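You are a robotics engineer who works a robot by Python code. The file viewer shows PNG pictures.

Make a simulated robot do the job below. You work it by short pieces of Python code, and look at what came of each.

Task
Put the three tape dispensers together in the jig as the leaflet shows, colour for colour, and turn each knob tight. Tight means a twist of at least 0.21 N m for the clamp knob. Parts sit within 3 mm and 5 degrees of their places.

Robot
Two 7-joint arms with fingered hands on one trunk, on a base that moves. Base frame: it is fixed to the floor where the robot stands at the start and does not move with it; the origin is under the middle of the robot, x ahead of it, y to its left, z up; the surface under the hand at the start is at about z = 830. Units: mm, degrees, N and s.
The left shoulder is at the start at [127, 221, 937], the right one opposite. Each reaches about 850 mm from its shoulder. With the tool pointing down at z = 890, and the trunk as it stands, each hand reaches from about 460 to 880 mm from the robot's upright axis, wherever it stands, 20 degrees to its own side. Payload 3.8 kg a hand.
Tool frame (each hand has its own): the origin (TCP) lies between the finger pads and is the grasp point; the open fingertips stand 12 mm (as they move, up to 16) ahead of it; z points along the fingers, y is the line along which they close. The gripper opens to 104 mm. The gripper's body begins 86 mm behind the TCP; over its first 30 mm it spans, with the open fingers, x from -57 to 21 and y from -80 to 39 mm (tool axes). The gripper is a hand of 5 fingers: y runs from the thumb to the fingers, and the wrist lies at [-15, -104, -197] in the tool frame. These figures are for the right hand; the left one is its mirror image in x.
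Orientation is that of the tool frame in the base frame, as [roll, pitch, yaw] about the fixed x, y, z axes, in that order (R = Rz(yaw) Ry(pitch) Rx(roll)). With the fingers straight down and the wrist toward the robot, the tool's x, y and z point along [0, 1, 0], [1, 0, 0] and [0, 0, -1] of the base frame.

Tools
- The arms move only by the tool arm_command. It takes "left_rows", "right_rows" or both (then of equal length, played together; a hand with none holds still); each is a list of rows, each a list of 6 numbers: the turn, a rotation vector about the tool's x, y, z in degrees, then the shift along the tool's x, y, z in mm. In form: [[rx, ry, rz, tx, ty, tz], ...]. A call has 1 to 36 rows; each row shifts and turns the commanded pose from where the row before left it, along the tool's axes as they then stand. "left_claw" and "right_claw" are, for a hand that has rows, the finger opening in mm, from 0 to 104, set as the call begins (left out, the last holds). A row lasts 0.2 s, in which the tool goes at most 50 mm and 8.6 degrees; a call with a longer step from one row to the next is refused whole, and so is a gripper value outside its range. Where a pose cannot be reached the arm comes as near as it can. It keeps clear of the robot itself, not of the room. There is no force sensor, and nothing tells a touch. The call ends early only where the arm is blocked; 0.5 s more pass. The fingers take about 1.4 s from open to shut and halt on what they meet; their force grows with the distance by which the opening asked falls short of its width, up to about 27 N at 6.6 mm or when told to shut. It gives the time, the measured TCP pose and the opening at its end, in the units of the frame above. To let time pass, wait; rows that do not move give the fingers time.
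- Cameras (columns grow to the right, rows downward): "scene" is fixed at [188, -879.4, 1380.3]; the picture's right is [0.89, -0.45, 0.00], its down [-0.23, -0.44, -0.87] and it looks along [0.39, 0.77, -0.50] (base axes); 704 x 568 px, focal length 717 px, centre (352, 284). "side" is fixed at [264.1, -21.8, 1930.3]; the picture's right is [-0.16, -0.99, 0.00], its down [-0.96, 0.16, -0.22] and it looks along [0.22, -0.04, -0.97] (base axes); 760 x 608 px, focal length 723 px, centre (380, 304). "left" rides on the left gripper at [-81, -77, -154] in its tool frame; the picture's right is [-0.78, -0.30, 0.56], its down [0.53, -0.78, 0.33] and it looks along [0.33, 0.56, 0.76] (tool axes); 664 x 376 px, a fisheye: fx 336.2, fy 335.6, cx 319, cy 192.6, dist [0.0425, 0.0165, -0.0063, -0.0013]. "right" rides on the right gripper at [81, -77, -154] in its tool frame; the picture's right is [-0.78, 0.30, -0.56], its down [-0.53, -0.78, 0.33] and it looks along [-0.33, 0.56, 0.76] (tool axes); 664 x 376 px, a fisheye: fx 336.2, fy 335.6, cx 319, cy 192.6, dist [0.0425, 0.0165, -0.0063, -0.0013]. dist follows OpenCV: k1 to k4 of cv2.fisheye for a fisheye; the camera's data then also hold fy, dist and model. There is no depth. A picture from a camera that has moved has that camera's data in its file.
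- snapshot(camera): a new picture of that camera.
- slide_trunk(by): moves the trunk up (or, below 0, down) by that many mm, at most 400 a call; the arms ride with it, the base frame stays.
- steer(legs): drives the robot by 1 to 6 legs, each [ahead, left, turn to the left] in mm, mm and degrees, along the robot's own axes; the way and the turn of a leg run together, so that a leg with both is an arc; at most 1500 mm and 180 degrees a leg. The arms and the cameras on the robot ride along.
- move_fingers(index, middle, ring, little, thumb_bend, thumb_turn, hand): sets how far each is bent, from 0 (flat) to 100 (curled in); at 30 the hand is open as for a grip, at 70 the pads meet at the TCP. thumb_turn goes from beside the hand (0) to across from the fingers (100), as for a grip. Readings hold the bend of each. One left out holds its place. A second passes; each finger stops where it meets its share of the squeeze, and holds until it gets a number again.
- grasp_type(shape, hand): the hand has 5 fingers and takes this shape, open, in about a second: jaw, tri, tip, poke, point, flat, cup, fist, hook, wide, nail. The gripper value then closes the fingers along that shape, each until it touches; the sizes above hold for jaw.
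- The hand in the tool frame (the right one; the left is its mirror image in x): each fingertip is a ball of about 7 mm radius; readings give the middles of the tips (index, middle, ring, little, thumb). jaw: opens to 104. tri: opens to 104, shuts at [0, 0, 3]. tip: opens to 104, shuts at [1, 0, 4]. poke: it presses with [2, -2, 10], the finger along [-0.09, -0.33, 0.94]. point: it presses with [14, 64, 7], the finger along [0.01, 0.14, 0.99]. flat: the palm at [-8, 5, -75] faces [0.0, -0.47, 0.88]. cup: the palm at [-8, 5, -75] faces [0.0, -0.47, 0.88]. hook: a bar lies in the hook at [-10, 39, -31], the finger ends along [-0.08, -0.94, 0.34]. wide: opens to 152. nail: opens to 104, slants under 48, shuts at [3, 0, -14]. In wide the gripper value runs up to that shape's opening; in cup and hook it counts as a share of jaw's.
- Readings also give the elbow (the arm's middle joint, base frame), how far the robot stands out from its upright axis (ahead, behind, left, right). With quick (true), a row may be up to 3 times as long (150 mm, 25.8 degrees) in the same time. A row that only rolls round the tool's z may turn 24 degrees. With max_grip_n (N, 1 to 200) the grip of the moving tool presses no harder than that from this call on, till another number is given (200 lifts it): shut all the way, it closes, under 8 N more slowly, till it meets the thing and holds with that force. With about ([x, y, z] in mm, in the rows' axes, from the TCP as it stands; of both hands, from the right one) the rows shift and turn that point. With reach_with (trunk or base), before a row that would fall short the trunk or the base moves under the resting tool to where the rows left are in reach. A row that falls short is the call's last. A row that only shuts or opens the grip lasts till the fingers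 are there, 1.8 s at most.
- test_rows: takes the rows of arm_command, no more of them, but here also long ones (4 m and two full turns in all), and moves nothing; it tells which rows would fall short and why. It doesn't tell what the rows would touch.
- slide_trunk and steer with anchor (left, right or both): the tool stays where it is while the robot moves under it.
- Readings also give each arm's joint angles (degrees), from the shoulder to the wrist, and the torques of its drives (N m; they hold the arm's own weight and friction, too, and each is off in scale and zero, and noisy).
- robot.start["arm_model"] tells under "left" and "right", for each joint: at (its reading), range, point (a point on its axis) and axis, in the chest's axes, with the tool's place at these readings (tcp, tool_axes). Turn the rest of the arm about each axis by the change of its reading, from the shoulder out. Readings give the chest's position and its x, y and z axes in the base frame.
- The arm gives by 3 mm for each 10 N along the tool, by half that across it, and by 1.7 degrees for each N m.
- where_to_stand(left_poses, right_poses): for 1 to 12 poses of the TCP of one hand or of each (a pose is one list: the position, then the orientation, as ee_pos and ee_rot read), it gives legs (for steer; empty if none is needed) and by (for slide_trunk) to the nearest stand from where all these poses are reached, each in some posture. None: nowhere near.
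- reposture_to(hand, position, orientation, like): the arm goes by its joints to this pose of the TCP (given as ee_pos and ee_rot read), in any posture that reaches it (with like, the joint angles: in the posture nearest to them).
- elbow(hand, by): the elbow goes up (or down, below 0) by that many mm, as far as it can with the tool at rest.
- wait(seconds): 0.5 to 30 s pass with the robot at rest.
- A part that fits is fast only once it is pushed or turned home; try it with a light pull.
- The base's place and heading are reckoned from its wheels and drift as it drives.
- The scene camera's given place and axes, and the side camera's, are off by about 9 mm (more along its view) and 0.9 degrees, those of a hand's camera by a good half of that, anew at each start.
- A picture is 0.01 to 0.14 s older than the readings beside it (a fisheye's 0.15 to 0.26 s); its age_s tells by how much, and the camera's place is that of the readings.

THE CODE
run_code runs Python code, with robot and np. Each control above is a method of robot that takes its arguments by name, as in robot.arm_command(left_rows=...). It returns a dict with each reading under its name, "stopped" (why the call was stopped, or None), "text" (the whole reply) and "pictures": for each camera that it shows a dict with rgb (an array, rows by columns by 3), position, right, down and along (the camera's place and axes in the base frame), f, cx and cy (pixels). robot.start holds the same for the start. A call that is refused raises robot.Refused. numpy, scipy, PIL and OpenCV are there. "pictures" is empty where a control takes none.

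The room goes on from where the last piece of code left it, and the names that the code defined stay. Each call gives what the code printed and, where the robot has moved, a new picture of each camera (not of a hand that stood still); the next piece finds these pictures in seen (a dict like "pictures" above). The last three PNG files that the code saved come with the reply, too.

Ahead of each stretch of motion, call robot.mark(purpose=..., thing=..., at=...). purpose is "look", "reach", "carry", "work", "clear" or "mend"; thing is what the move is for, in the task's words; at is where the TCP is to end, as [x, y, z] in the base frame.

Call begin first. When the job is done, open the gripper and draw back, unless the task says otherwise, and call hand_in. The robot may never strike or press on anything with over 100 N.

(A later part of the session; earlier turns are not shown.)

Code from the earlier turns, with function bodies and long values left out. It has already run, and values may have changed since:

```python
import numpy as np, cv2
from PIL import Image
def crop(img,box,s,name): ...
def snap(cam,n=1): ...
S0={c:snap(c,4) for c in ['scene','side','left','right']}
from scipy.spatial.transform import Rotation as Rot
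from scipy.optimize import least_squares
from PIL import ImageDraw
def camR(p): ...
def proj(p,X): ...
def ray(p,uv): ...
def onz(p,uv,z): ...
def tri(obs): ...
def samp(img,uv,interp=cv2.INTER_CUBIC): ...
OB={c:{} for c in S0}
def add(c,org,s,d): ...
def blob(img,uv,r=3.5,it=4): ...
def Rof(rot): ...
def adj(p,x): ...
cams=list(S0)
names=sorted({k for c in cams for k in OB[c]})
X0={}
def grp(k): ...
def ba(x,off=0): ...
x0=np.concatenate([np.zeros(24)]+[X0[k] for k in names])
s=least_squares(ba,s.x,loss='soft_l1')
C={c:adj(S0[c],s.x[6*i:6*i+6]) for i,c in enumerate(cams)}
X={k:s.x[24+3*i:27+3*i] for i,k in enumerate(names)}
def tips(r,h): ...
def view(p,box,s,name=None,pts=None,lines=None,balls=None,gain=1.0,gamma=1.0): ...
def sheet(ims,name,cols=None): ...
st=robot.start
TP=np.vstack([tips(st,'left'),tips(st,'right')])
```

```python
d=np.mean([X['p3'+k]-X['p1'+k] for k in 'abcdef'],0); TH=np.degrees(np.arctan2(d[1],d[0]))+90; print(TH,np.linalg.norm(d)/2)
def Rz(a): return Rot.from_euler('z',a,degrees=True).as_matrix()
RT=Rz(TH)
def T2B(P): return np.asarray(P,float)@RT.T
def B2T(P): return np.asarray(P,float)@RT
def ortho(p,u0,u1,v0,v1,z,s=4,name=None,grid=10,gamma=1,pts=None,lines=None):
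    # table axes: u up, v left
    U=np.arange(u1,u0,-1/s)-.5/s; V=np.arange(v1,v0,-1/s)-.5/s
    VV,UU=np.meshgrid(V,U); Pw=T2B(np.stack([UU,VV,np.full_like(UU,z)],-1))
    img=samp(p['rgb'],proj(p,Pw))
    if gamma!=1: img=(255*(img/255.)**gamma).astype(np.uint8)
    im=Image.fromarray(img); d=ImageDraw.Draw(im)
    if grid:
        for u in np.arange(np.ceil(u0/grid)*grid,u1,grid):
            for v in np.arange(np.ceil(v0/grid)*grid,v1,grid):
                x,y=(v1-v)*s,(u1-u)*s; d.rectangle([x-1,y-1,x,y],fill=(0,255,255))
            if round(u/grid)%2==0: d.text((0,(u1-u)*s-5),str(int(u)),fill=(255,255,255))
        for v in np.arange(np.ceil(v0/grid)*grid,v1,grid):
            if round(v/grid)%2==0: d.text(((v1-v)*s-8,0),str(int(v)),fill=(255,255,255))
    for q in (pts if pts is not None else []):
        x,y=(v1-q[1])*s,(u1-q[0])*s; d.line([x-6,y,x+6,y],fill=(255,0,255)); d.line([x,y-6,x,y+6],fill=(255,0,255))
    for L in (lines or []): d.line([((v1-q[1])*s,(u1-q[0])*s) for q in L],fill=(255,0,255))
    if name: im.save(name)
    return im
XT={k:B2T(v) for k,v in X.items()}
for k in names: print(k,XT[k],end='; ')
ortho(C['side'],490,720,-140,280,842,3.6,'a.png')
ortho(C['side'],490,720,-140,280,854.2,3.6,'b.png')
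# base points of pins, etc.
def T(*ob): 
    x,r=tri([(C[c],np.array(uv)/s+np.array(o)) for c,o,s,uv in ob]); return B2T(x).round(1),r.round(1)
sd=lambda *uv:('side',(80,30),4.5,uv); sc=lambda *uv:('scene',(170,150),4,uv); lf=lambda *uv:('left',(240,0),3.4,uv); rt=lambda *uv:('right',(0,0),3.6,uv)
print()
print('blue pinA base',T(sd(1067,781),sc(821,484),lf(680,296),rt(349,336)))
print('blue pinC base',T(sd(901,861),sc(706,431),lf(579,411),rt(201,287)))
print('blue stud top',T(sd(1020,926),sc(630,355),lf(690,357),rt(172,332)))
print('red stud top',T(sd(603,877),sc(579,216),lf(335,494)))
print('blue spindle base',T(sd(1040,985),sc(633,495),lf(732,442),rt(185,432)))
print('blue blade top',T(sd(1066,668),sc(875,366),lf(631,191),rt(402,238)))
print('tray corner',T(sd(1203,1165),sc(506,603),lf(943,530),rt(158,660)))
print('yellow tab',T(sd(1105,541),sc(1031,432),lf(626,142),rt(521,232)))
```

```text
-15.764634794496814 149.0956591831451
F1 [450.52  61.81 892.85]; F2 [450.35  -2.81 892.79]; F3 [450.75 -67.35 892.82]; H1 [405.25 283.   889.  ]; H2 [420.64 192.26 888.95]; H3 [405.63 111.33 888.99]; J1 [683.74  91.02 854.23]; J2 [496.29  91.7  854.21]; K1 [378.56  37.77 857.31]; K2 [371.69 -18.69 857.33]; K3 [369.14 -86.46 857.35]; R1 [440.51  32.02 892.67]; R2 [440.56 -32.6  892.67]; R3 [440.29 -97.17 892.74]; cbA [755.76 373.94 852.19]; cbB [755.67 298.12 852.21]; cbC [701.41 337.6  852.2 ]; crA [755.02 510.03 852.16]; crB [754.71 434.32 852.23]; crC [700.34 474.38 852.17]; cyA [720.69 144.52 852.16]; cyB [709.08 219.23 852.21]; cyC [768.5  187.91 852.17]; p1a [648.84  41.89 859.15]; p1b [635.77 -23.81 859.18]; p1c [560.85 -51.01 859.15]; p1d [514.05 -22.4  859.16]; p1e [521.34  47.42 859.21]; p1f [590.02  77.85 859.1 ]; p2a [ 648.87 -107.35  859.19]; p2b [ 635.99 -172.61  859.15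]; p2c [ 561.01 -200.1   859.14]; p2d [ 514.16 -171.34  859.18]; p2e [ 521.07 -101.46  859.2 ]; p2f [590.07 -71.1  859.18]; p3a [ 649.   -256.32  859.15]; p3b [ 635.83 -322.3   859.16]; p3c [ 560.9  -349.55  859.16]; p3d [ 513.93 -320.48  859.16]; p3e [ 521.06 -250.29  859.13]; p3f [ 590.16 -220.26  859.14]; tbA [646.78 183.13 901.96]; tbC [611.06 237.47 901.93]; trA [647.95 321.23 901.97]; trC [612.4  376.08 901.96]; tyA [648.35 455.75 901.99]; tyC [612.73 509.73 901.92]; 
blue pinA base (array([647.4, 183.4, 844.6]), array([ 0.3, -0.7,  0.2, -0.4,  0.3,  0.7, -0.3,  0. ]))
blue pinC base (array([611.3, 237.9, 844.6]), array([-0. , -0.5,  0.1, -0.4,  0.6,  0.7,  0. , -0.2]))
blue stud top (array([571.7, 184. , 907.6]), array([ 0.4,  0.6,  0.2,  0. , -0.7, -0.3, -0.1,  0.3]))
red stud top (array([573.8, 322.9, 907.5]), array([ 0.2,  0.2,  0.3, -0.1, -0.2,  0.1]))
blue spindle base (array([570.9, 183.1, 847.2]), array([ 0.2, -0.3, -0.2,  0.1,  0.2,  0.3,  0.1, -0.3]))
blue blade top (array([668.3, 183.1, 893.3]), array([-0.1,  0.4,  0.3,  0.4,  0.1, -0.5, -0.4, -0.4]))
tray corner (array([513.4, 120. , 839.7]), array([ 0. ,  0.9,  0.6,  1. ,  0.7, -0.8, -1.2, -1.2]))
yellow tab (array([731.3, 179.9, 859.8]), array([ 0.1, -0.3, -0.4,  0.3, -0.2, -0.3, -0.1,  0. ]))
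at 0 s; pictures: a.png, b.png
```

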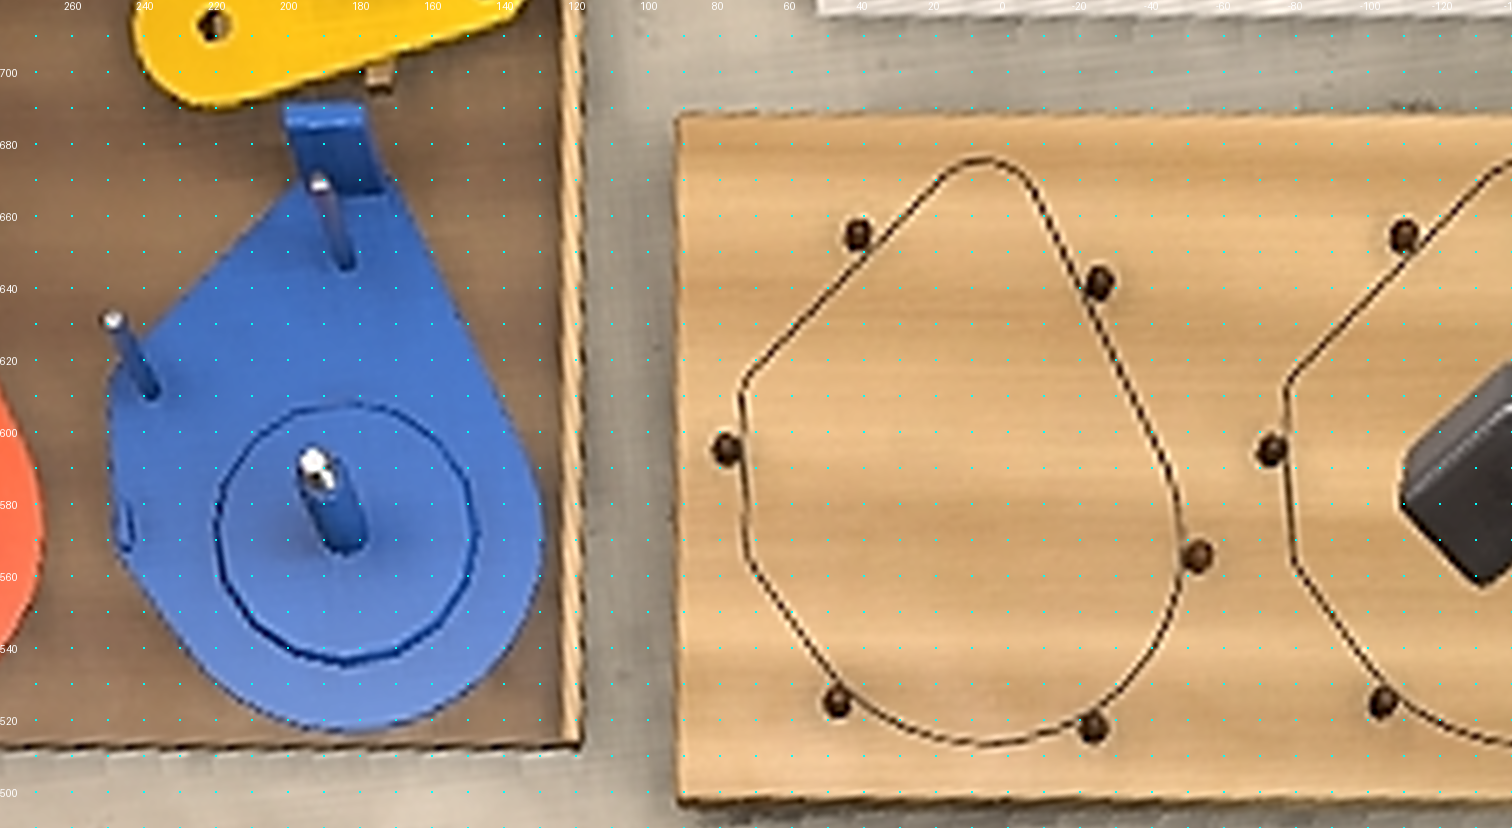

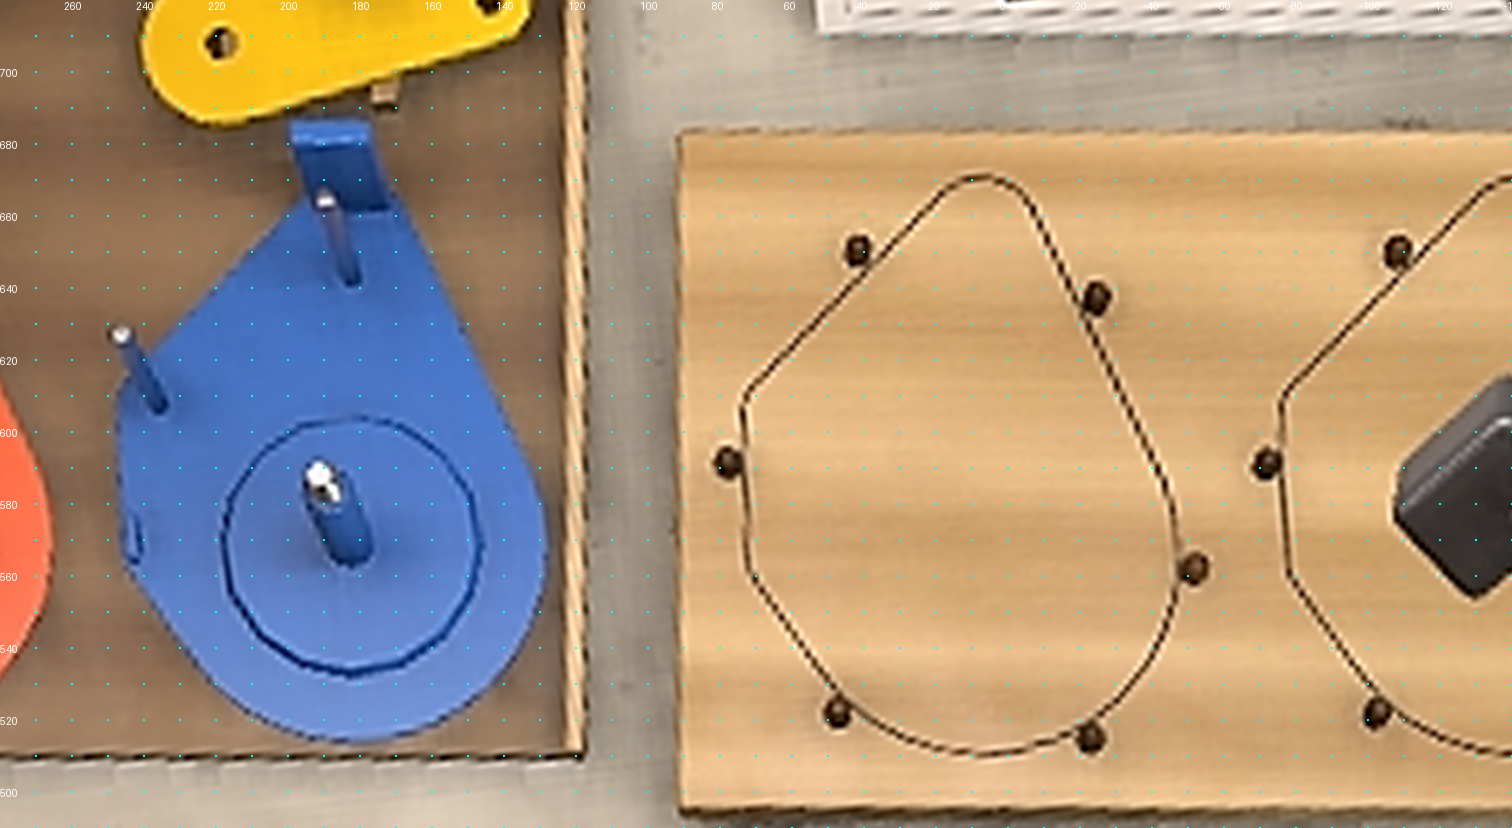

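```python
AM=robot.start['arm_model']
def fk(h,q,full=False):
    m=AM[h]; R=np.eye(3); t=np.zeros(3); pts=[];axs=[]
    for i in range(7):
        a=np.array(m['axis'][i]); a=a/np.linalg.norm(a); p=np.array(m['point'][i])
        pts.append(R@p+t); axs.append(R@a)
        Ri=Rot.from_rotvec(a*np.radians(q[i]-m['at'][i])).as_matrix()
        t=t+R@(p-Ri@p); R=R@Ri
    P=R@np.array(m['tcp'])+t; Rt=R@np.array(m['tool_axes']).T
    return (P,Rt,np.array(pts),np.array(axs)) if full else (P,Rt)
def chest(r): return np.array(r['chest position']),np.array(r['chest axes']).T
cp,cR=chest(st)
for h in ('left','right'):
    P,Rt,pts,axs=fk(h,st[h+'_joint angles'],True); print(cp+cR@P,st[h+'_ee_pos']); print(pts@cR.T+cp); print(axs@cR.T)
    print(np.linalg.norm(pts[3]-pts[1]),np.linalg.norm(pts[5]-pts[3]))
# room
def TT(*ob):
    x,r=tri([(C[c],np.array(uv,float)) for c,uv in ob]); return B2T(x).round(1),r.round(1)
print('leaflet BL',TT(('scene',(442.3,310)),('side',(404,171)),('right',(188,134.5))))
print('leaflet BR',TT(('scene',(577,532)),('side',(664,198))))
for uv in [(184,196),(181,420),(180,567),(475,177)]: print('table',B2T(onz(C['scene'],uv,835)))
for uv in [(29,363),(100,35),(669,435),(675,190)]: print('table side',B2T(onz(C['side'],uv,835)))
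for z in (1200,1300,1400,1500): print(z,[B2T(onz(C['side'],uv,z)) for uv in [(0,25),(380,63),(760,101)]])
print(B2T(C['side']['position']),B2T(C['scene']['position']))
# leaflet top corner assuming v = BL
d=B2T(ray(C['scene'],(563,130))); o=B2T(C['scene']['position']); print('leaflet TL',o+d*(52-o[1])/d[1])
ortho(C['side'],670,890,110,560,889,3.4,'a.png')
ortho(C['scene'],670,890,110,560,889,3.4,'b.png')
Image.fromarray(S0['side']['rgb']).resize((1520,1216),Image.LANCZOS).save('c.png')
```

```text
[ 443.72  140.44 1076.03] [442.7, 140.8, 1075.6]
[[ 128.07  151.9   936.75]
 [ 128.07  220.9   936.75]
 [ 179.19  283.73  970.12]
 [ 306.52  412.21 1069.95]
 [ 329.8   339.09 1147.47]
 [ 339.32  155.26 1273.32]
 [ 372.34  155.3  1229.34]]
[[ 0.   -1.    0.  ]
 [-0.55  0.    0.84]
 [-0.58 -0.72 -0.38]
 [ 0.77 -0.33 -0.55]
 [-0.04  0.82 -0.56]
 [-0.73 -0.41 -0.55]
 [-0.6  -0.    0.8 ]]
293.583665617951 329.33335653471613
[ 504.34 -263.44 1123.86] [502.9, -263.8, 1123.4]
[[ 128.07 -152.3   936.75]
 [ 128.07 -221.3   936.75]
 [ 131.99 -286.48  995.12]
 [ 162.38 -424.22 1146.01]
 [ 239.84 -392.26 1215.74]
 [ 400.02 -278.32 1321.18]
 [ 433.14 -278.36 1277.23]]
[[ 0.   -1.    0.  ]
 [-1.    0.    0.07]
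 [ 0.04 -0.74  0.67]
 [-0.69  0.46  0.56]
 [ 0.72  0.51  0.47]
 [ 0.41 -0.86  0.31]
 [ 0.6  -0.   -0.8 ]]
293.50108987409885 329.30769392970444
leaflet BL (array([717.2,  52.3, 841.4]), array([ 0.4, -0.2,  0.3,  0.1, -0.5,  0. ]))
leaflet BR (array([ 718.1, -363.9,  840.8]), array([-0.1,  0.1,  0. , -0.2]))
table [347.32 585.92 835.  ]
table [ 345.53 -114.29  835.  ]
table [ 345.87 -324.72  835.  ]
table [955.3  571.23 835.  ]
table side [347.55 587.91 835.  ]
table side [905.72 586.04 835.  ]
table side [ 346.06 -383.57  835.  ]
table side [ 735.74 -383.15  835.  ]
1200 [array([ 691.57,  519.76, 1200.  ]), array([ 692.24,   89.77, 1200.  ]), array([ 692.9 , -331.31, 1200.  ])]
1300 [array([ 632.97,  454.75, 1300.  ]), array([ 633.55,   83.61, 1300.  ]), array([ 634.12, -279.85, 1300.  ])]
1400 [array([ 574.38,  389.74, 1400.  ]), array([ 574.86,   77.44, 1400.  ]), array([ 575.34, -228.39, 1400.  ])]
1500 [array([ 515.78,  324.73, 1500.  ]), array([ 516.17,   71.28, 1500.  ]), array([ 516.56, -176.93, 1500.  ])]
[ 263.38   44.73 1930.73] [ 412.01 -794.26 1382.2 ]
leaflet TL [ 865.14   52.   1099.49]
at 0 s; pictures: a.png, b.png, c.png
```

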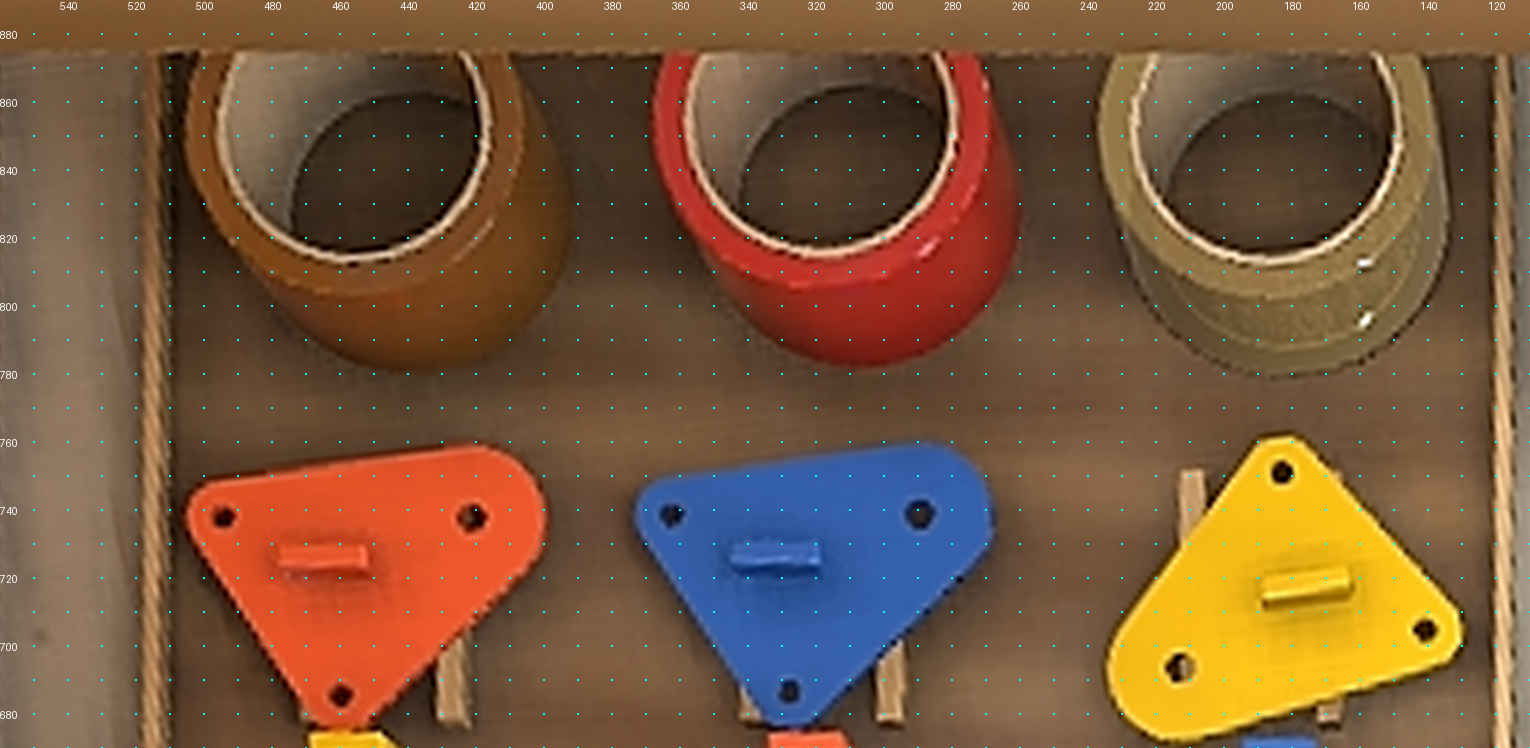

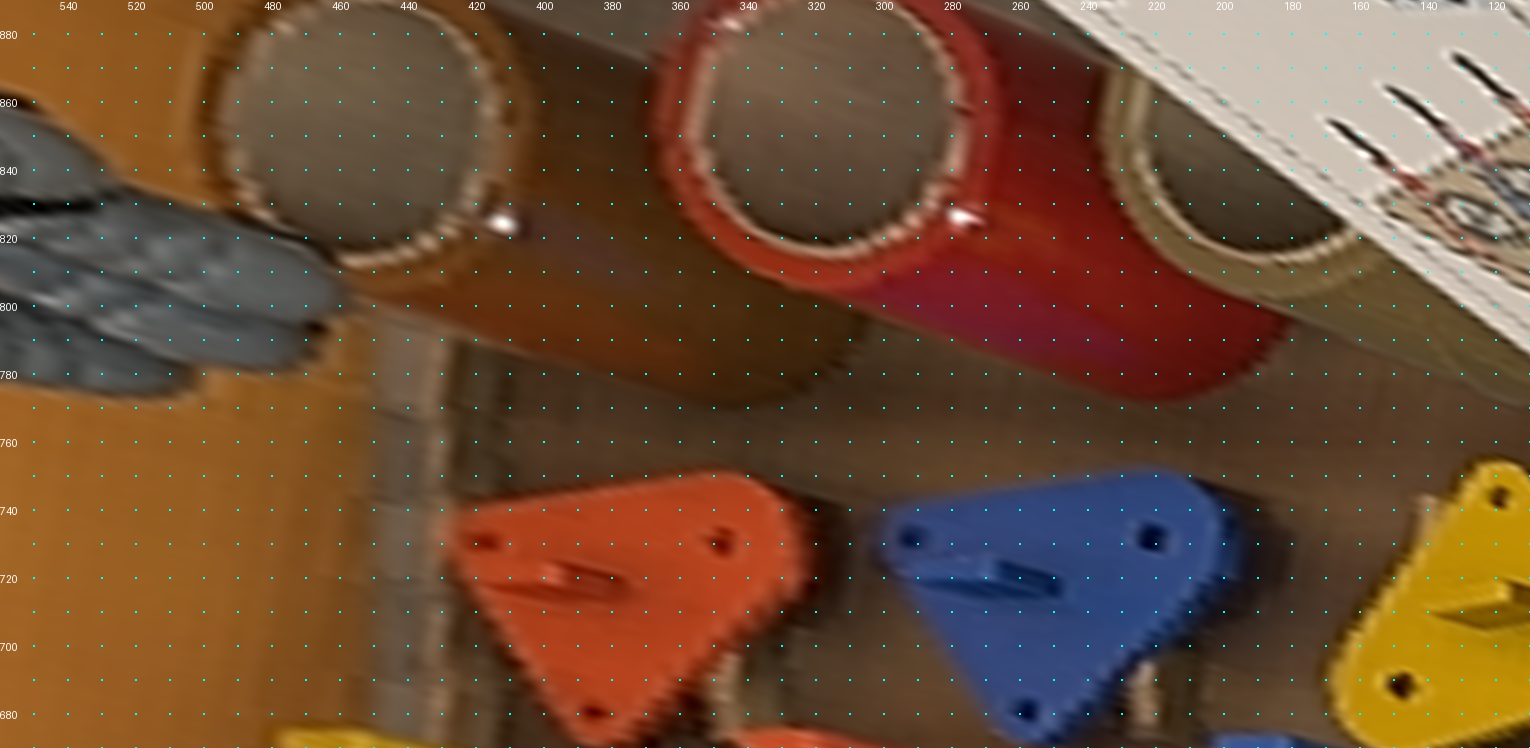

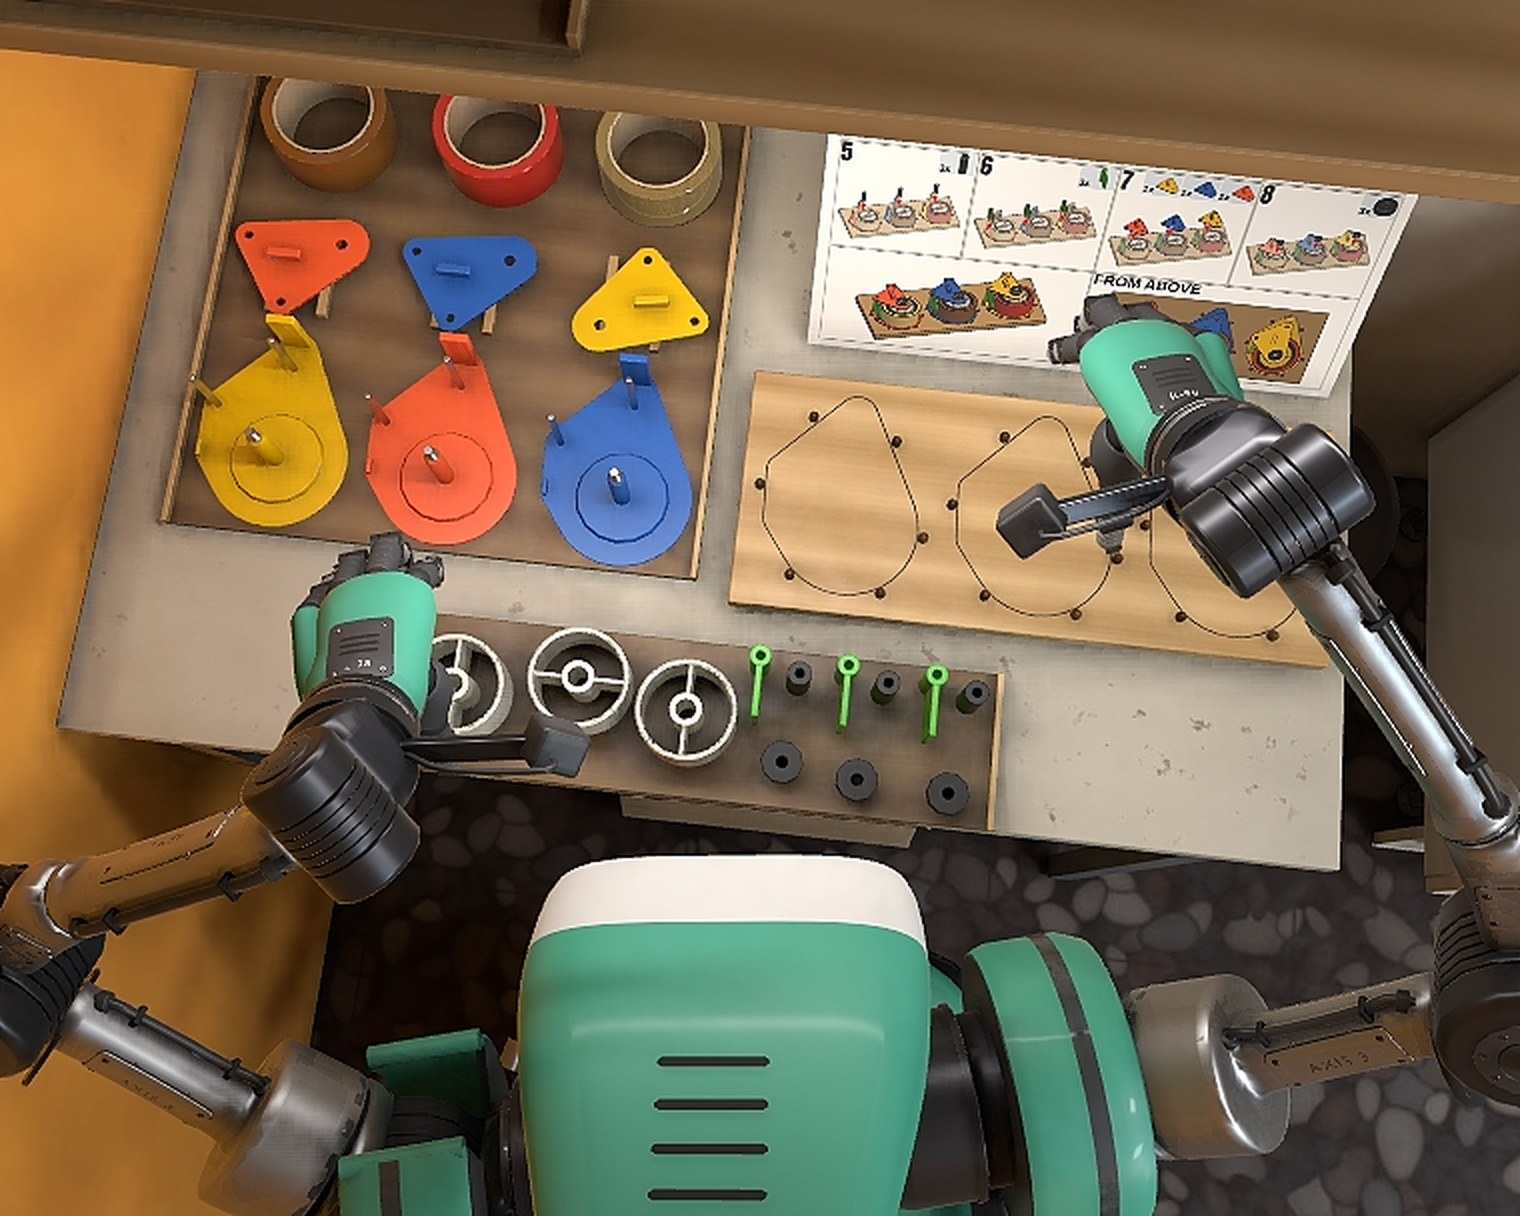

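```python
for uv in [(165,455),(157,515)]: print('wall/floor',B2T(onz(C['side'],uv,0)))
for z in (0,300,500,700): print('thing',z,B2T(onz(C['side'],(312,408),z)),B2T(onz(C['side'],(454,423),z)))
print('right thing',B2T(onz(C['side'],(714,222),800)),B2T(onz(C['side'],(712,440),800)))
print('wall corner',B2T(tri([(C['scene'],np.array([477,170.])),(C['left'],np.array([243,63.]))])[0]))
d=B2T(ray(C['right'],(663,0))); o=B2T(C['right']['position']); print(o+d*(965-o[0])/d[0])
def Rdown(yawT):  # tool pointing down, tool y along table-frame heading yawT
    return Rz(yawT+TH)@np.array([[0,1,0],[1,0,0],[0,0,-1.]])
def pose(PT,yawT): return list(T2B(PT))+list(Rot.from_matrix(Rdown(yawT)).as_euler('xyz',degrees=True))
print(robot.where_to_stand(left_poses=[pose([853,455,880],0),pose([854,318,880],-10),pose([566,-291,900],-30),pose([572,456,885],-10)])['text'])
print(robot.where_to_stand(right_poses=[pose([370,-86,855],0),pose([378,38,855],20),pose([566,-291,930],0)])['text'])
r=robot.test_rows(left_rows=[[0,0,0,200,200,0],[0,0,0,0,0,180]]); print(r)
sheet([view(C['scene'],(175,285,285,415),7,gamma=.6),view(C['scene'],(290,220,400,300),7,gamma=.8)],'a.png')
view(C['scene'],(0,200,260,568),3.5,'b.png',gamma=.55)
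view(C['side'],(150,370,760,608),2.5,'c.png',gamma=.6)
```

```text
wall/floor [213.26 598.51   0.  ]
wall/floor [ 62.14 593.09   0.  ]
thing 0 [376.09 232.73   0.  ] [ 378.18 -144.63    0.  ]
thing 300 [358.58 203.52 300.  ] [ 360.34 -115.21  300.  ]
thing 500 [346.9  184.05 500.  ] [348.45 -95.6  500.  ]
thing 700 [335.23 164.57 700.  ] [336.56 -75.98 700.  ]
right thing [ 702.11 -461.87  800.  ] [ 348.35 -463.31  800.  ]
wall corner [962.06 579.76 847.73]
[ 965.   -210.05 1413.03]
legs: [[75.0, 75.0, 0.0], [0.0, 0.0, -60.0]]
by: 0.0
legs: [[-150.0, 0.0, 0.0]]
by: 0.0
{'stopped': None, 'text': 'every row is in reach\nleft fingertips at the last pose, as now bent (base frame): [[701.0, 334.0, 893.0], [702.0, 351.0, 892.0], [703.0, 368.0, 896.0], [700.0, 383.0, 915.0], [584.0, 340.0, 894.0]]', 'every row is in reach': '', 'left fingertips at the last pose, as now bent (base frame)': [[701.0, 334.0, 893.0], [702.0, 351.0, 892.0], [703.0, 368.0, 896.0], [700.0, 383.0, 915.0], [584.0, 340.0, 894.0]], 'pictures': {}}
at 0 s; pictures: scene, side, a.png, b.png, c.png
```

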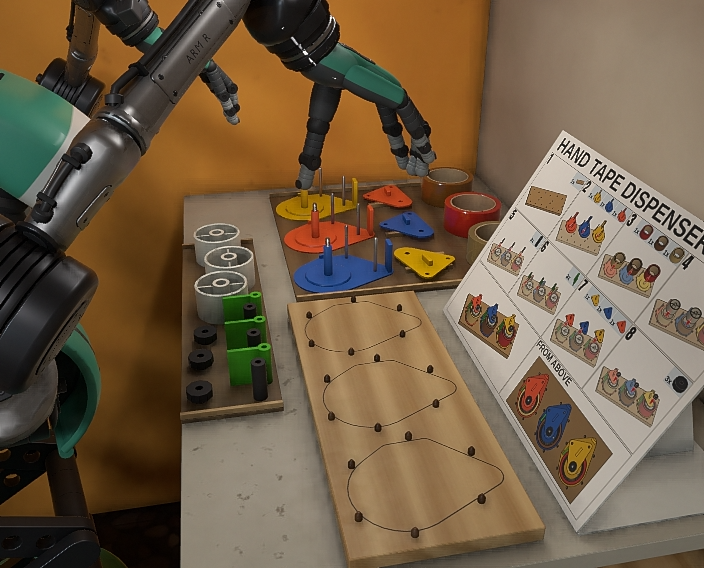

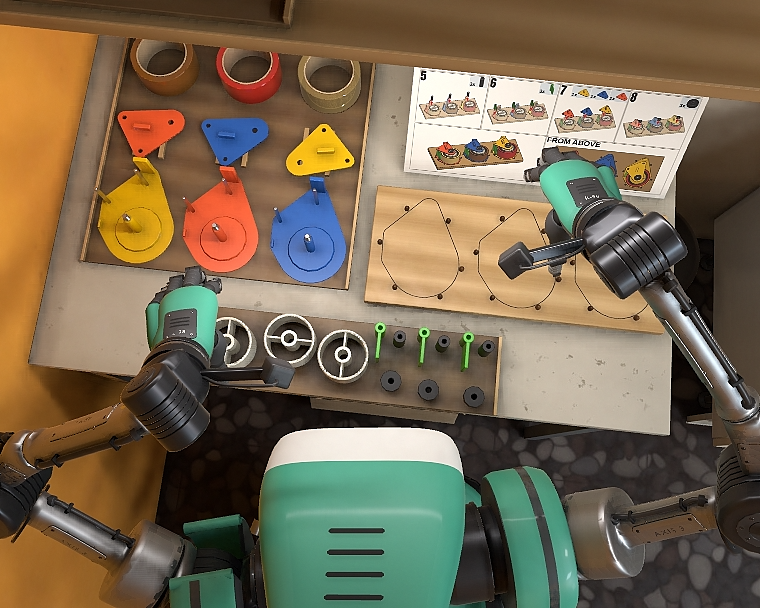

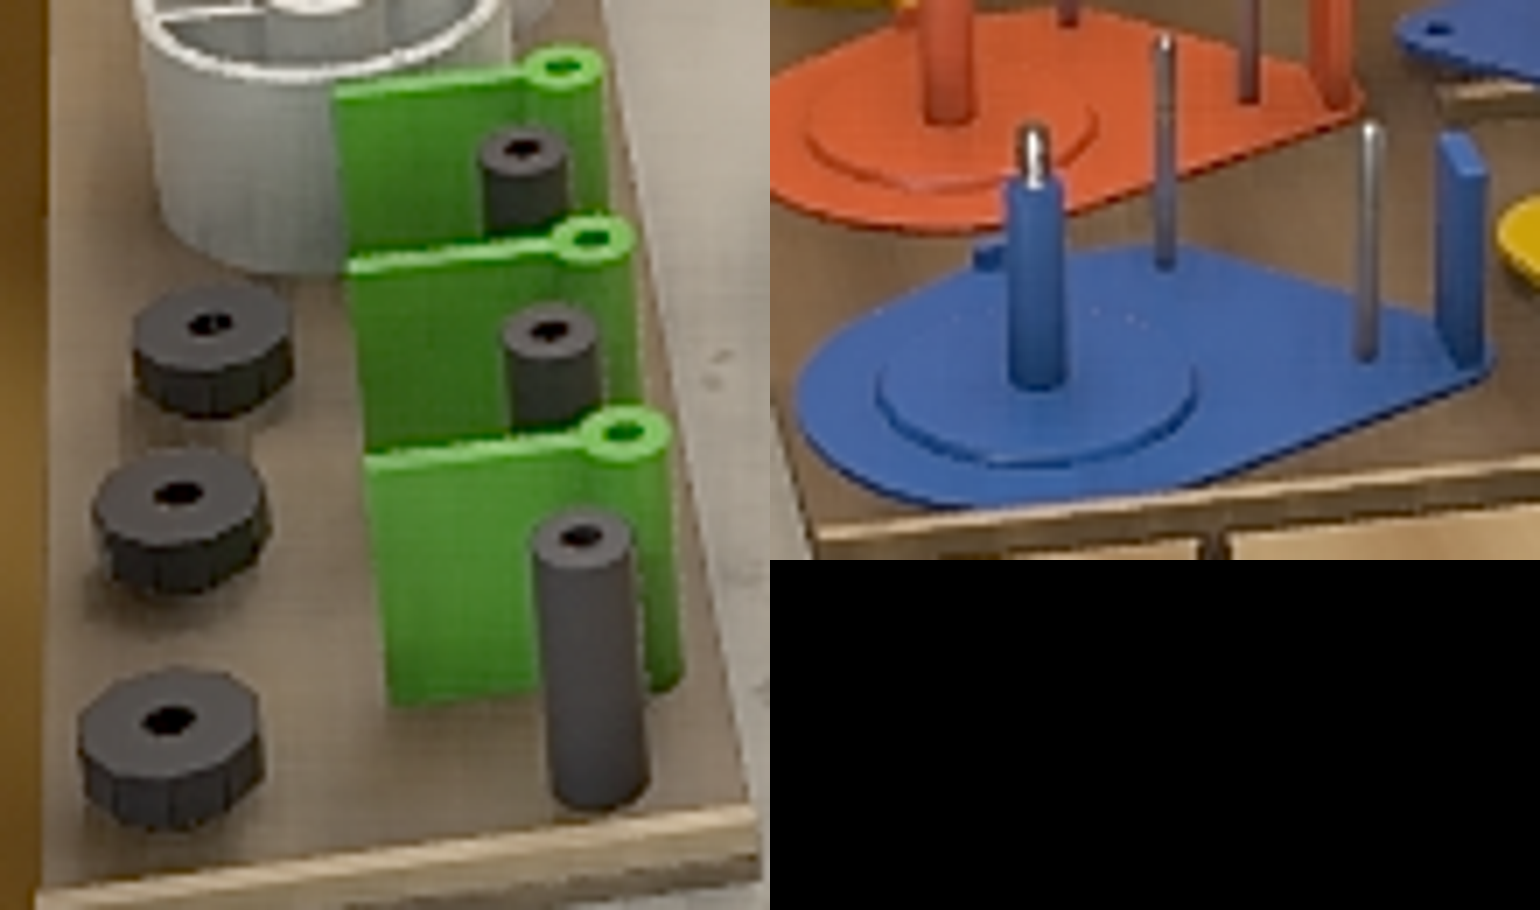

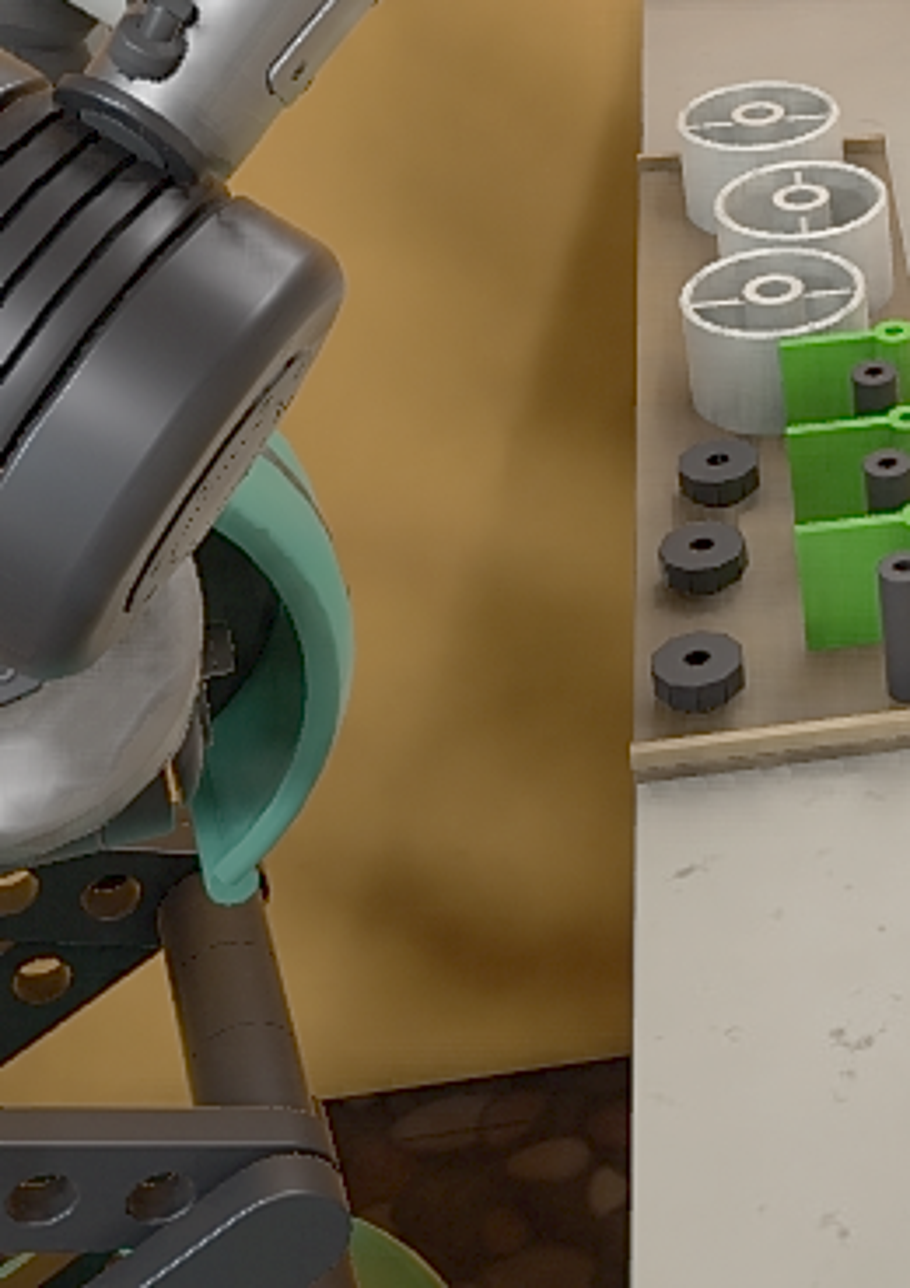

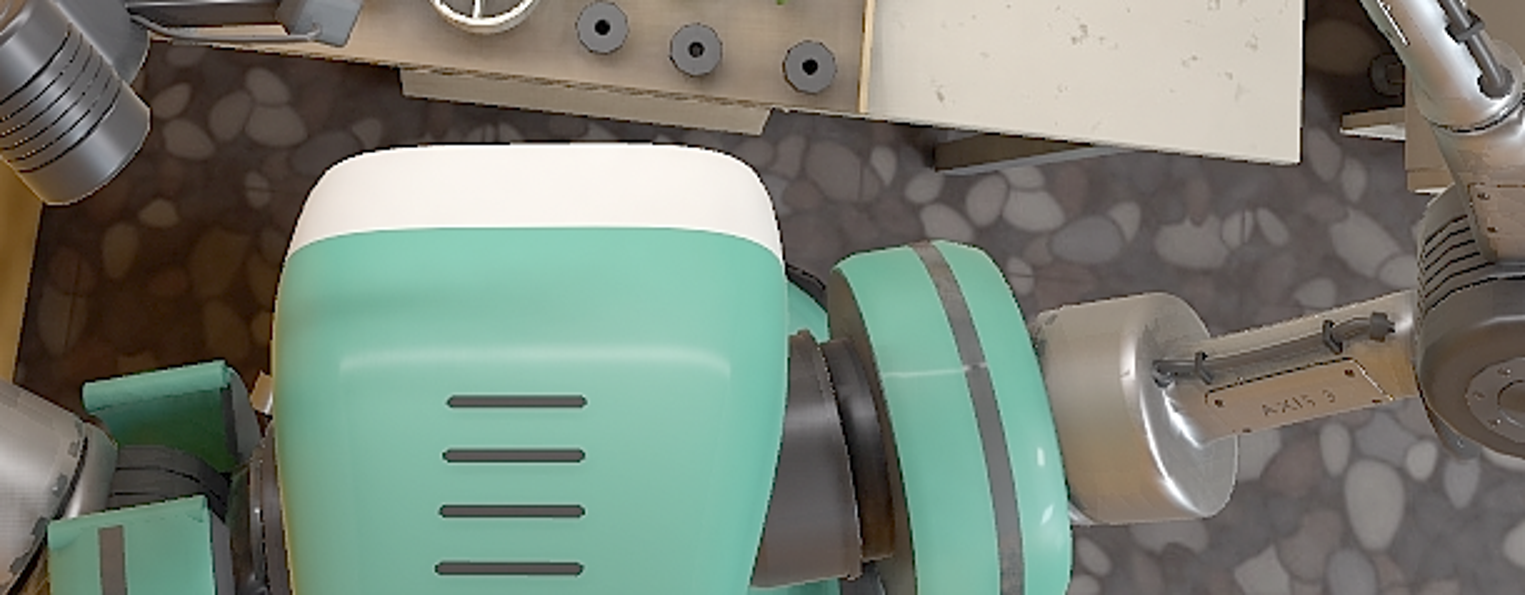

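```python
def rodr(a,t):
    K=np.array([[0,-a[2],a[1]],[a[2],0,-a[0]],[-a[1],a[0],0]]); return np.eye(3)+np.sin(t)*K+(1-np.cos(t))*K@K
_M={h:dict(ax=np.array(AM[h]['axis'])/np.linalg.norm(AM[h]['axis'],axis=1)[:,None],pt=np.array(AM[h]['point']),at=np.array(AM[h]['at']),tcp=np.array(AM[h]['tcp']),ta=Rot.from_matrix(np.array(AM[h]['tool_axes']).T).as_matrix(),rg=np.array(AM[h]['range'])) for h in AM}
def fk(h,q):
    m=_M[h]; R=np.eye(3); t=np.zeros(3); pts=np.zeros((7,3));axs=np.zeros((7,3)); dq=np.radians(q-m['at'])
    for i in range(7):
        p=m['pt'][i]; pts[i]=R@p+t; axs[i]=R@m['ax'][i]; Ri=rodr(m['ax'][i],dq[i]); t=t+R@(p-Ri@p); R=R@Ri
    return R@m['tcp']+t,R@m['ta'],pts,axs
def ik(h,P,R,q0,it=60,center=0.0):
    m=_M[h]; q=np.array(q0,float); lo,hi=m['rg'].T
    for i in range(it):
        p,r,pts,axs=fk(h,q); e=np.r_[P-p,200*Rot.from_matrix(R@r.T).as_rotvec()]
        J=np.vstack([np.cross(axs,p-pts).T,200*axs.T])
        if np.linalg.norm(e)<.3 and (center==0 or i>25): break
        e=e*min(1,80/np.linalg.norm(e))
        w=np.ones(7)
        for k in range(2):
            Jw=J*w; Ji=Jw.T@np.linalg.inv(Jw@Jw.T+30*np.eye(6)); dq=np.degrees(Ji@e)*w
            if center and i<25:
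                g=-center*(((q-(lo+hi)/2)/((hi-lo)/2))**5); dq+=(np.eye(7)-np.linalg.pinv(J)@J)@g
            bad=((q+dq>hi)|(q+dq<lo))&(w>0)
            if not bad.any(): break
            w[bad]=0
        q=np.clip(q+dq,lo,hi)
    p,r,pts,axs=fk(h,q); return q,np.linalg.norm(np.r_[P-p,200*Rot.from_matrix(R@r.T).as_rotvec()]),pts
def inchest(stand,PT,RB):
    # stand=(u,v,headingT); RB: tool orientation in base frame
    Rs=Rz(stand[2]); Pb=Rs.T@(np.array(PT)-[stand[0],stand[1],0]); Rb=Rs.T@RT.T@RB
    return cR.T@(Pb-cp),cR.T@Rb
def ev(h,stand,PT,yaw,q0=None):
    P,R=inchest(stand,PT,Rdown(yaw)); q,e,pts=ik(h,P,R,q0 if q0 is not None else ([90,50,-50,70,80,-70,40] if h=='left' else [90,50,50,70,100,-70,40]),center=10)
    W=(Rz(stand[2])@(cp+pts@cR.T).T).T+[stand[0],stand[1],0]
    return q,e,W
for stand in [(0,0,15.8),(40,0,-15),(60,0,-10),(80,20,-10),(50,20,-25)]:
    print('stand',stand)
    for nm,PT,yaw in [('ybody',(573,456,885),-15),('n3',(566,-291,950),-15),('n3',(566,-291,950),-45),('brown',(853,455,880),15),('brownup',(853,455,980),15),('red',(854,318,880),10),('rcov',(745,475,860),0),('n1c',(600,20,930),-90),('n2c',(600,-130,930),-90)]:
        q,e,W=ev('left',stand,PT,yaw); print('  ',nm,yaw,q.round(0),round(e,1),'elbow',W[3].round(0),'wrist',W[5].round(0))
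print(ev('right',(0,0,15.8),B2T(st['right_ee_pos']),15.8,st['right_joint angles']))
```

```text
stand (0, 0, 15.8)
   ybody -15 [107.  55. -55.  83.  85. -82.  -5.] 0.0 elbow [185. 515. 930.] wrist [ 476.  498. 1082.]
   n3 -15 [160. -22. -94.  39. 100. -62.  72.] 275.7 elbow [ 277.  168. 1121.] wrist [ 486.  -54. 1245.]
   n3 -45 [ 170.  -20. -128.   43.  156.  -31.   29.] 320.3 elbow [ 256.  177. 1146.] wrist [ 524.    7. 1233.]
   brown 15 [122.  16. -84.  30.  71. -50.  19.] 79.3 elbow [323. 377. 977.] wrist [ 645.  416. 1033.]
   brownup 15 [123.  17. -66.  36.  55. -58.  19.] 99.6 elbow [317. 384. 992.] wrist [ 624.  405. 1110.]
   red 10 [121.   2. -72.  25.  62. -56.  19.] 59.0 elbow [347. 311. 977.] wrist [ 669.  306. 1044.]
   rcov 0 [120.  14. -53.  17.  64. -68. -16.] 10.7 elbow [325. 371. 981.] wrist [ 627.  484. 1052.]
   n1c -90 [123.  -6. -61.  44. 105. -92. -49.] 0.0 elbow [350. 268. 993.] wrist [ 615.  125. 1127.]
   n2c -90 [ 160.  -22. -124.   29.  164.  -72.  -59.] 170.4 elbow [ 287.  175. 1113.] wrist [ 557.   31. 1234.]
stand (40, 0, -15)
   ybody -15 [103. 122. -60. 103. 111. -72. -16.] 0.0 elbow [165. 465. 979.] wrist [ 476.  498. 1082.]
   n3 -15 [137.  -4. -80.  71.  73. -96.  73.] 0.0 elbow [ 465.   66. 1053.] wrist [ 469. -249. 1147.]
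   n3 -45 [129.   3. -72.  77.  74. -86.  44.] 0.0 elbow [ 490.   97. 1021.] wrist [ 503. -207. 1147.]
   brown 15 [116.  58. -53.  38.  56. -77.   4.] 0.0 elbow [451. 360. 960.] wrist [ 748.  443. 1077.]
   brownup 15 [137.  44. -53.  14.  44. -79.  -6.] 9.0 elbow [ 464.  307. 1041.] wrist [ 737.  437. 1172.]
   red 10 [112.  58. -58.  62.  59. -81.  22.] 0.0 elbow [451. 362. 945.] wrist [ 749.  315. 1077.]
   rcov 0 [ 90.  87. -43.  73.  83. -74.  -2.] 0.0 elbow [334. 451. 943.] wrist [ 641.  490. 1057.]
   n1c -90 [109.  54. -51. 101. 110. -91. -23.] 0.0 elbow [463. 347. 938.] wrist [ 615.  124. 1127.]
   n2c -90 [115.  30. -58.  89.  99. -86. -14.] 0.0 elbow [509. 233. 953.] wrist [ 615.  -26. 1127.]
stand (60, 0, -10)
   ybody -15 [ 99. 119. -57. 107. 111. -70. -14.] 0.0 elbow [162. 478. 984.] wrist [ 476.  498. 1082.]
   n3 -15 [139. -11. -79.  67.  74. -94.  72.] 0.0 elbow [ 459.   67. 1058.] wrist [ 469. -249. 1147.]
   n3 -45 [131.  -4. -72.  74.  76. -84.  44.] 0.0 elbow [ 487.  100. 1028.] wrist [ 503. -207. 1147.]
   brown 15 [115.  55. -55.  45.  58. -78.   9.] 0.0 elbow [448. 385. 955.] wrist [ 748.  443. 1077.]
   brownup 15 [136.  39. -55.  14.  48. -80.  -5.] 2.9 elbow [ 469.  317. 1043.] wrist [ 745.  441. 1175.]
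   red 10 [113.  54. -60.  65.  60. -82.  25.] 0.0 elbow [454. 379. 945.] wrist [ 749.  315. 1077.]
   rcov 0 [ 94.  83. -45.  77.  81. -76.   1.] 0.0 elbow [335. 467. 935.] wrist [ 641.  490. 1057.]
   n1c -90 [111.  47. -52. 101. 110. -90. -21.] 0.0 elbow [471. 354. 940.] wrist [ 615.  124. 1127.]
   n2c -90 [116.  23. -59.  88.  99. -85. -13.] 0.0 elbow [514. 238. 958.] wrist [ 615.  -26. 1127.]
stand (80, 20, -10)
   ybody -15 [103. 122. -59. 113. 111. -71. -11.] 0.0 elbow [163. 494. 979.] wrist [ 476.  498. 1082.]
   n3 -15 [140. -16. -79.  64.  75. -94.  74.] 0.0 elbow [ 466.   68. 1061.] wrist [ 469. -249. 1147.]
   n3 -45 [133.  -8. -73.  72.  76. -84.  46.] 0.0 elbow [ 498.  103. 1034.] wrist [ 503. -207. 1147.]
   brown 15 [111.  61. -56.  59.  60. -80.  16.] 0.0 elbow [447. 427. 944.] wrist [ 748.  443. 1077.]
   brownup 15 [129.  50. -57.  40.  54. -88.   7.] 0.0 elbow [ 474.  385. 1004.] wrist [ 748.  443. 1177.]
   red 10 [112.  57. -61.  74.  60. -84.  31.] 0.0 elbow [464. 410. 942.] wrist [ 749.  315. 1077.]
   rcov 0 [ 90.  88. -45.  85.  83. -74.   6.] 0.0 elbow [332. 496. 943.] wrist [ 641.  490. 1057.]
   n1c -90 [111.  46. -53. 105. 109. -89. -16.] 0.0 elbow [495. 368. 940.] wrist [ 615.  124. 1127.]
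   n2c -90 [116.  21. -60.  90.  98. -84.  -9.] 0.0 elbow [536. 247. 960.] wrist [ 615.  -26. 1127.]
stand (50, 20, -25)
   ybody -15 [116. 136. -66. 106. 107. -79. -17.] 0.0 elbow [181. 449. 943.] wrist [ 476.  498. 1082.]
   n3 -15 [138.   8. -82.  81.  75. -99.  79.] 0.0 elbow [ 507.   65. 1058.] wrist [ 469. -250. 1147.]
   n3 -45 [129.  15. -72.  87.  74. -89.  50.] 0.0 elbow [ 532.   95. 1018.] wrist [ 503. -207. 1147.]
   brown 15 [104.  78. -45.  54.  60. -80.   9.] 0.0 elbow [453. 387. 943.] wrist [ 748.  443. 1077.]
   brownup 15 [132.  63. -46.  34.  40. -89.  -3.] 0.0 elbow [ 491.  334. 1002.] wrist [ 748.  443. 1177.]
   red 10 [103.  77. -51.  74.  62. -83.  26.] 0.0 elbow [458. 382. 938.] wrist [ 749.  315. 1077.]
   rcov 0 [ 88. 110. -54.  80.  99. -65.  -2.] 0.0 elbow [321. 448. 988.] wrist [ 641.  490. 1057.]
   n1c -90 [102.  69. -42. 110. 113. -91. -19.] 0.0 elbow [484. 355. 932.] wrist [ 615.  124. 1127.]
   n2c -90 [113.  44. -55. 100. 100. -86.  -8.] 0.0 elbow [543. 240. 946.] wrist [ 615.  -26. 1127.]
(array([ 14.92, 128.43,  55.61,  92.27, 115.35, -90.97,  32.93]), np.float64(6.680336501145861e-07), array([[ 164.7 , -111.68,  936.75],
       [ 183.48, -178.07,  936.75],
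       [ 210.93, -241.6 ,  990.43],
       [ 289.67, -369.95, 1131.81],
       [ 350.7 , -316.91, 1204.94],
       [ 459.24, -160.11, 1320.65],
       [ 491.14, -151.08, 1276.73]]))
at 0 s; pictures: none, as the robot has not moved
```

```python
def rows_between(P0,R0,P1,R1,n=1):
    rows=[]; rv=Rot.from_matrix(R0.T@R1).as_rotvec(); Pc,Rc=P0,R0
    for i in range(1,n+1):
        Pn=P0+(P1-P0)*i/n; Rn=R0@Rot.from_rotvec(rv*i/n).as_matrix()
        rows.append(list(np.degrees(Rot.from_matrix(Rc.T@Rn).as_rotvec()))+list(Rc.T@(Pn-Pc))); Pc,Rc=Pn,Rn
    return rows
def emu(h,stand,seq,r=st):
    Pc,Rc=np.array(r[h+'_ee_pos']),Rof(r[h+'_ee_rot']); rows=[]; Rs=Rz(stand[2])
    for PT,yaw in seq:
        Pn=Rs.T@(np.array(PT,float)-[stand[0],stand[1],0]); Rn=Rs.T@RT.T@Rdown(yaw)
        rows+=rows_between(Pc,Rc,Pn,Rn); Pc,Rc=Pn,Rn
    rows=[[float(x) for x in rr] for rr in rows]
    return robot.test_rows(**{h+'_rows':rows})['text'].split('\n'+h+' fingertips')[0]
s0=(0,0,15.8)
print(emu('right',s0,[((450,-86,1000),0),((370,-86,855),0)]))
print(emu('right',s0,[((450,-86,1000),90),((370,-86,855),90)]))
print(emu('right',s0,[((450,-86,1000),90),((378,38,855),90)]))
print(emu('left',s0,[((853,455,980),15)]))
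print(emu('left',s0,[((600,255,1450),15)]))
for sA in [(60,0,-10),(70,10,-15),(80,20,-15)]:
    print(sA)
    print(emu('left',sA,[((573,322,960),-15),((573,322,885),-15),((573,322,960),-15),((566,6,960),-15),((566,6,898),-15),((573,456,960),-15),((573,456,885),-15),((573,456,975),-15),((566,-291,975),-15),((566,-291,898),-15)]))
    print(emu('left',sA,[((853,455,960),15),((853,455,880),15),((853,455,940),15),((700,300,980),0),((566,-142,980),-40),((566,-142,895),-40),((566,-142,980),-40),((854,318,940),10),((854,318,880),10),((854,318,940),10),((566,-291,980),-50),((566,-291,895),-50)]))
```

```text
right hand would fall short: row 2 (row 2: joint 4 at its end (1 is at the shoulder); short by 97.0 mm and 0.0 degrees; the last pose is in reach with the trunk moved by 250.0 mm; with reach_with the robot looks for a place from which the rows are in reach)
right hand would fall short: row 2 (row 2: joint 4 at its end (1 is at the shoulder); short by 19.0 mm and 0.0 degrees; the last pose is in reach with the trunk moved by -50.0 mm; with reach_with the robot looks for a place from which the rows are in reach)
every row is in reach
left hand would fall short: row 1 (row 1: the arm is stretched; short by 156.0 mm and 0.0 degrees; no clear posture reaches the last pose from here; it does with the base 200.0 mm ahead and 0.0 to the left; with reach_with the robot looks for a place from which the rows are in reach)
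left hand would fall short: row 1 (row 1: joint 1, 6 at its end (1 is at the shoulder); short by 211.0 mm and 0.0 degrees; the last pose is in reach with the trunk moved by 400.0 mm; with reach_with the robot looks for a place from which the rows are in reach)
(60, 0, -10)
every row is in reach
every row is in reach
(70, 10, -15)
every row is in reach
every row is in reach
(80, 20, -15)
every row is in reach
every row is in reach
at 0 s; pictures: scene, side
```

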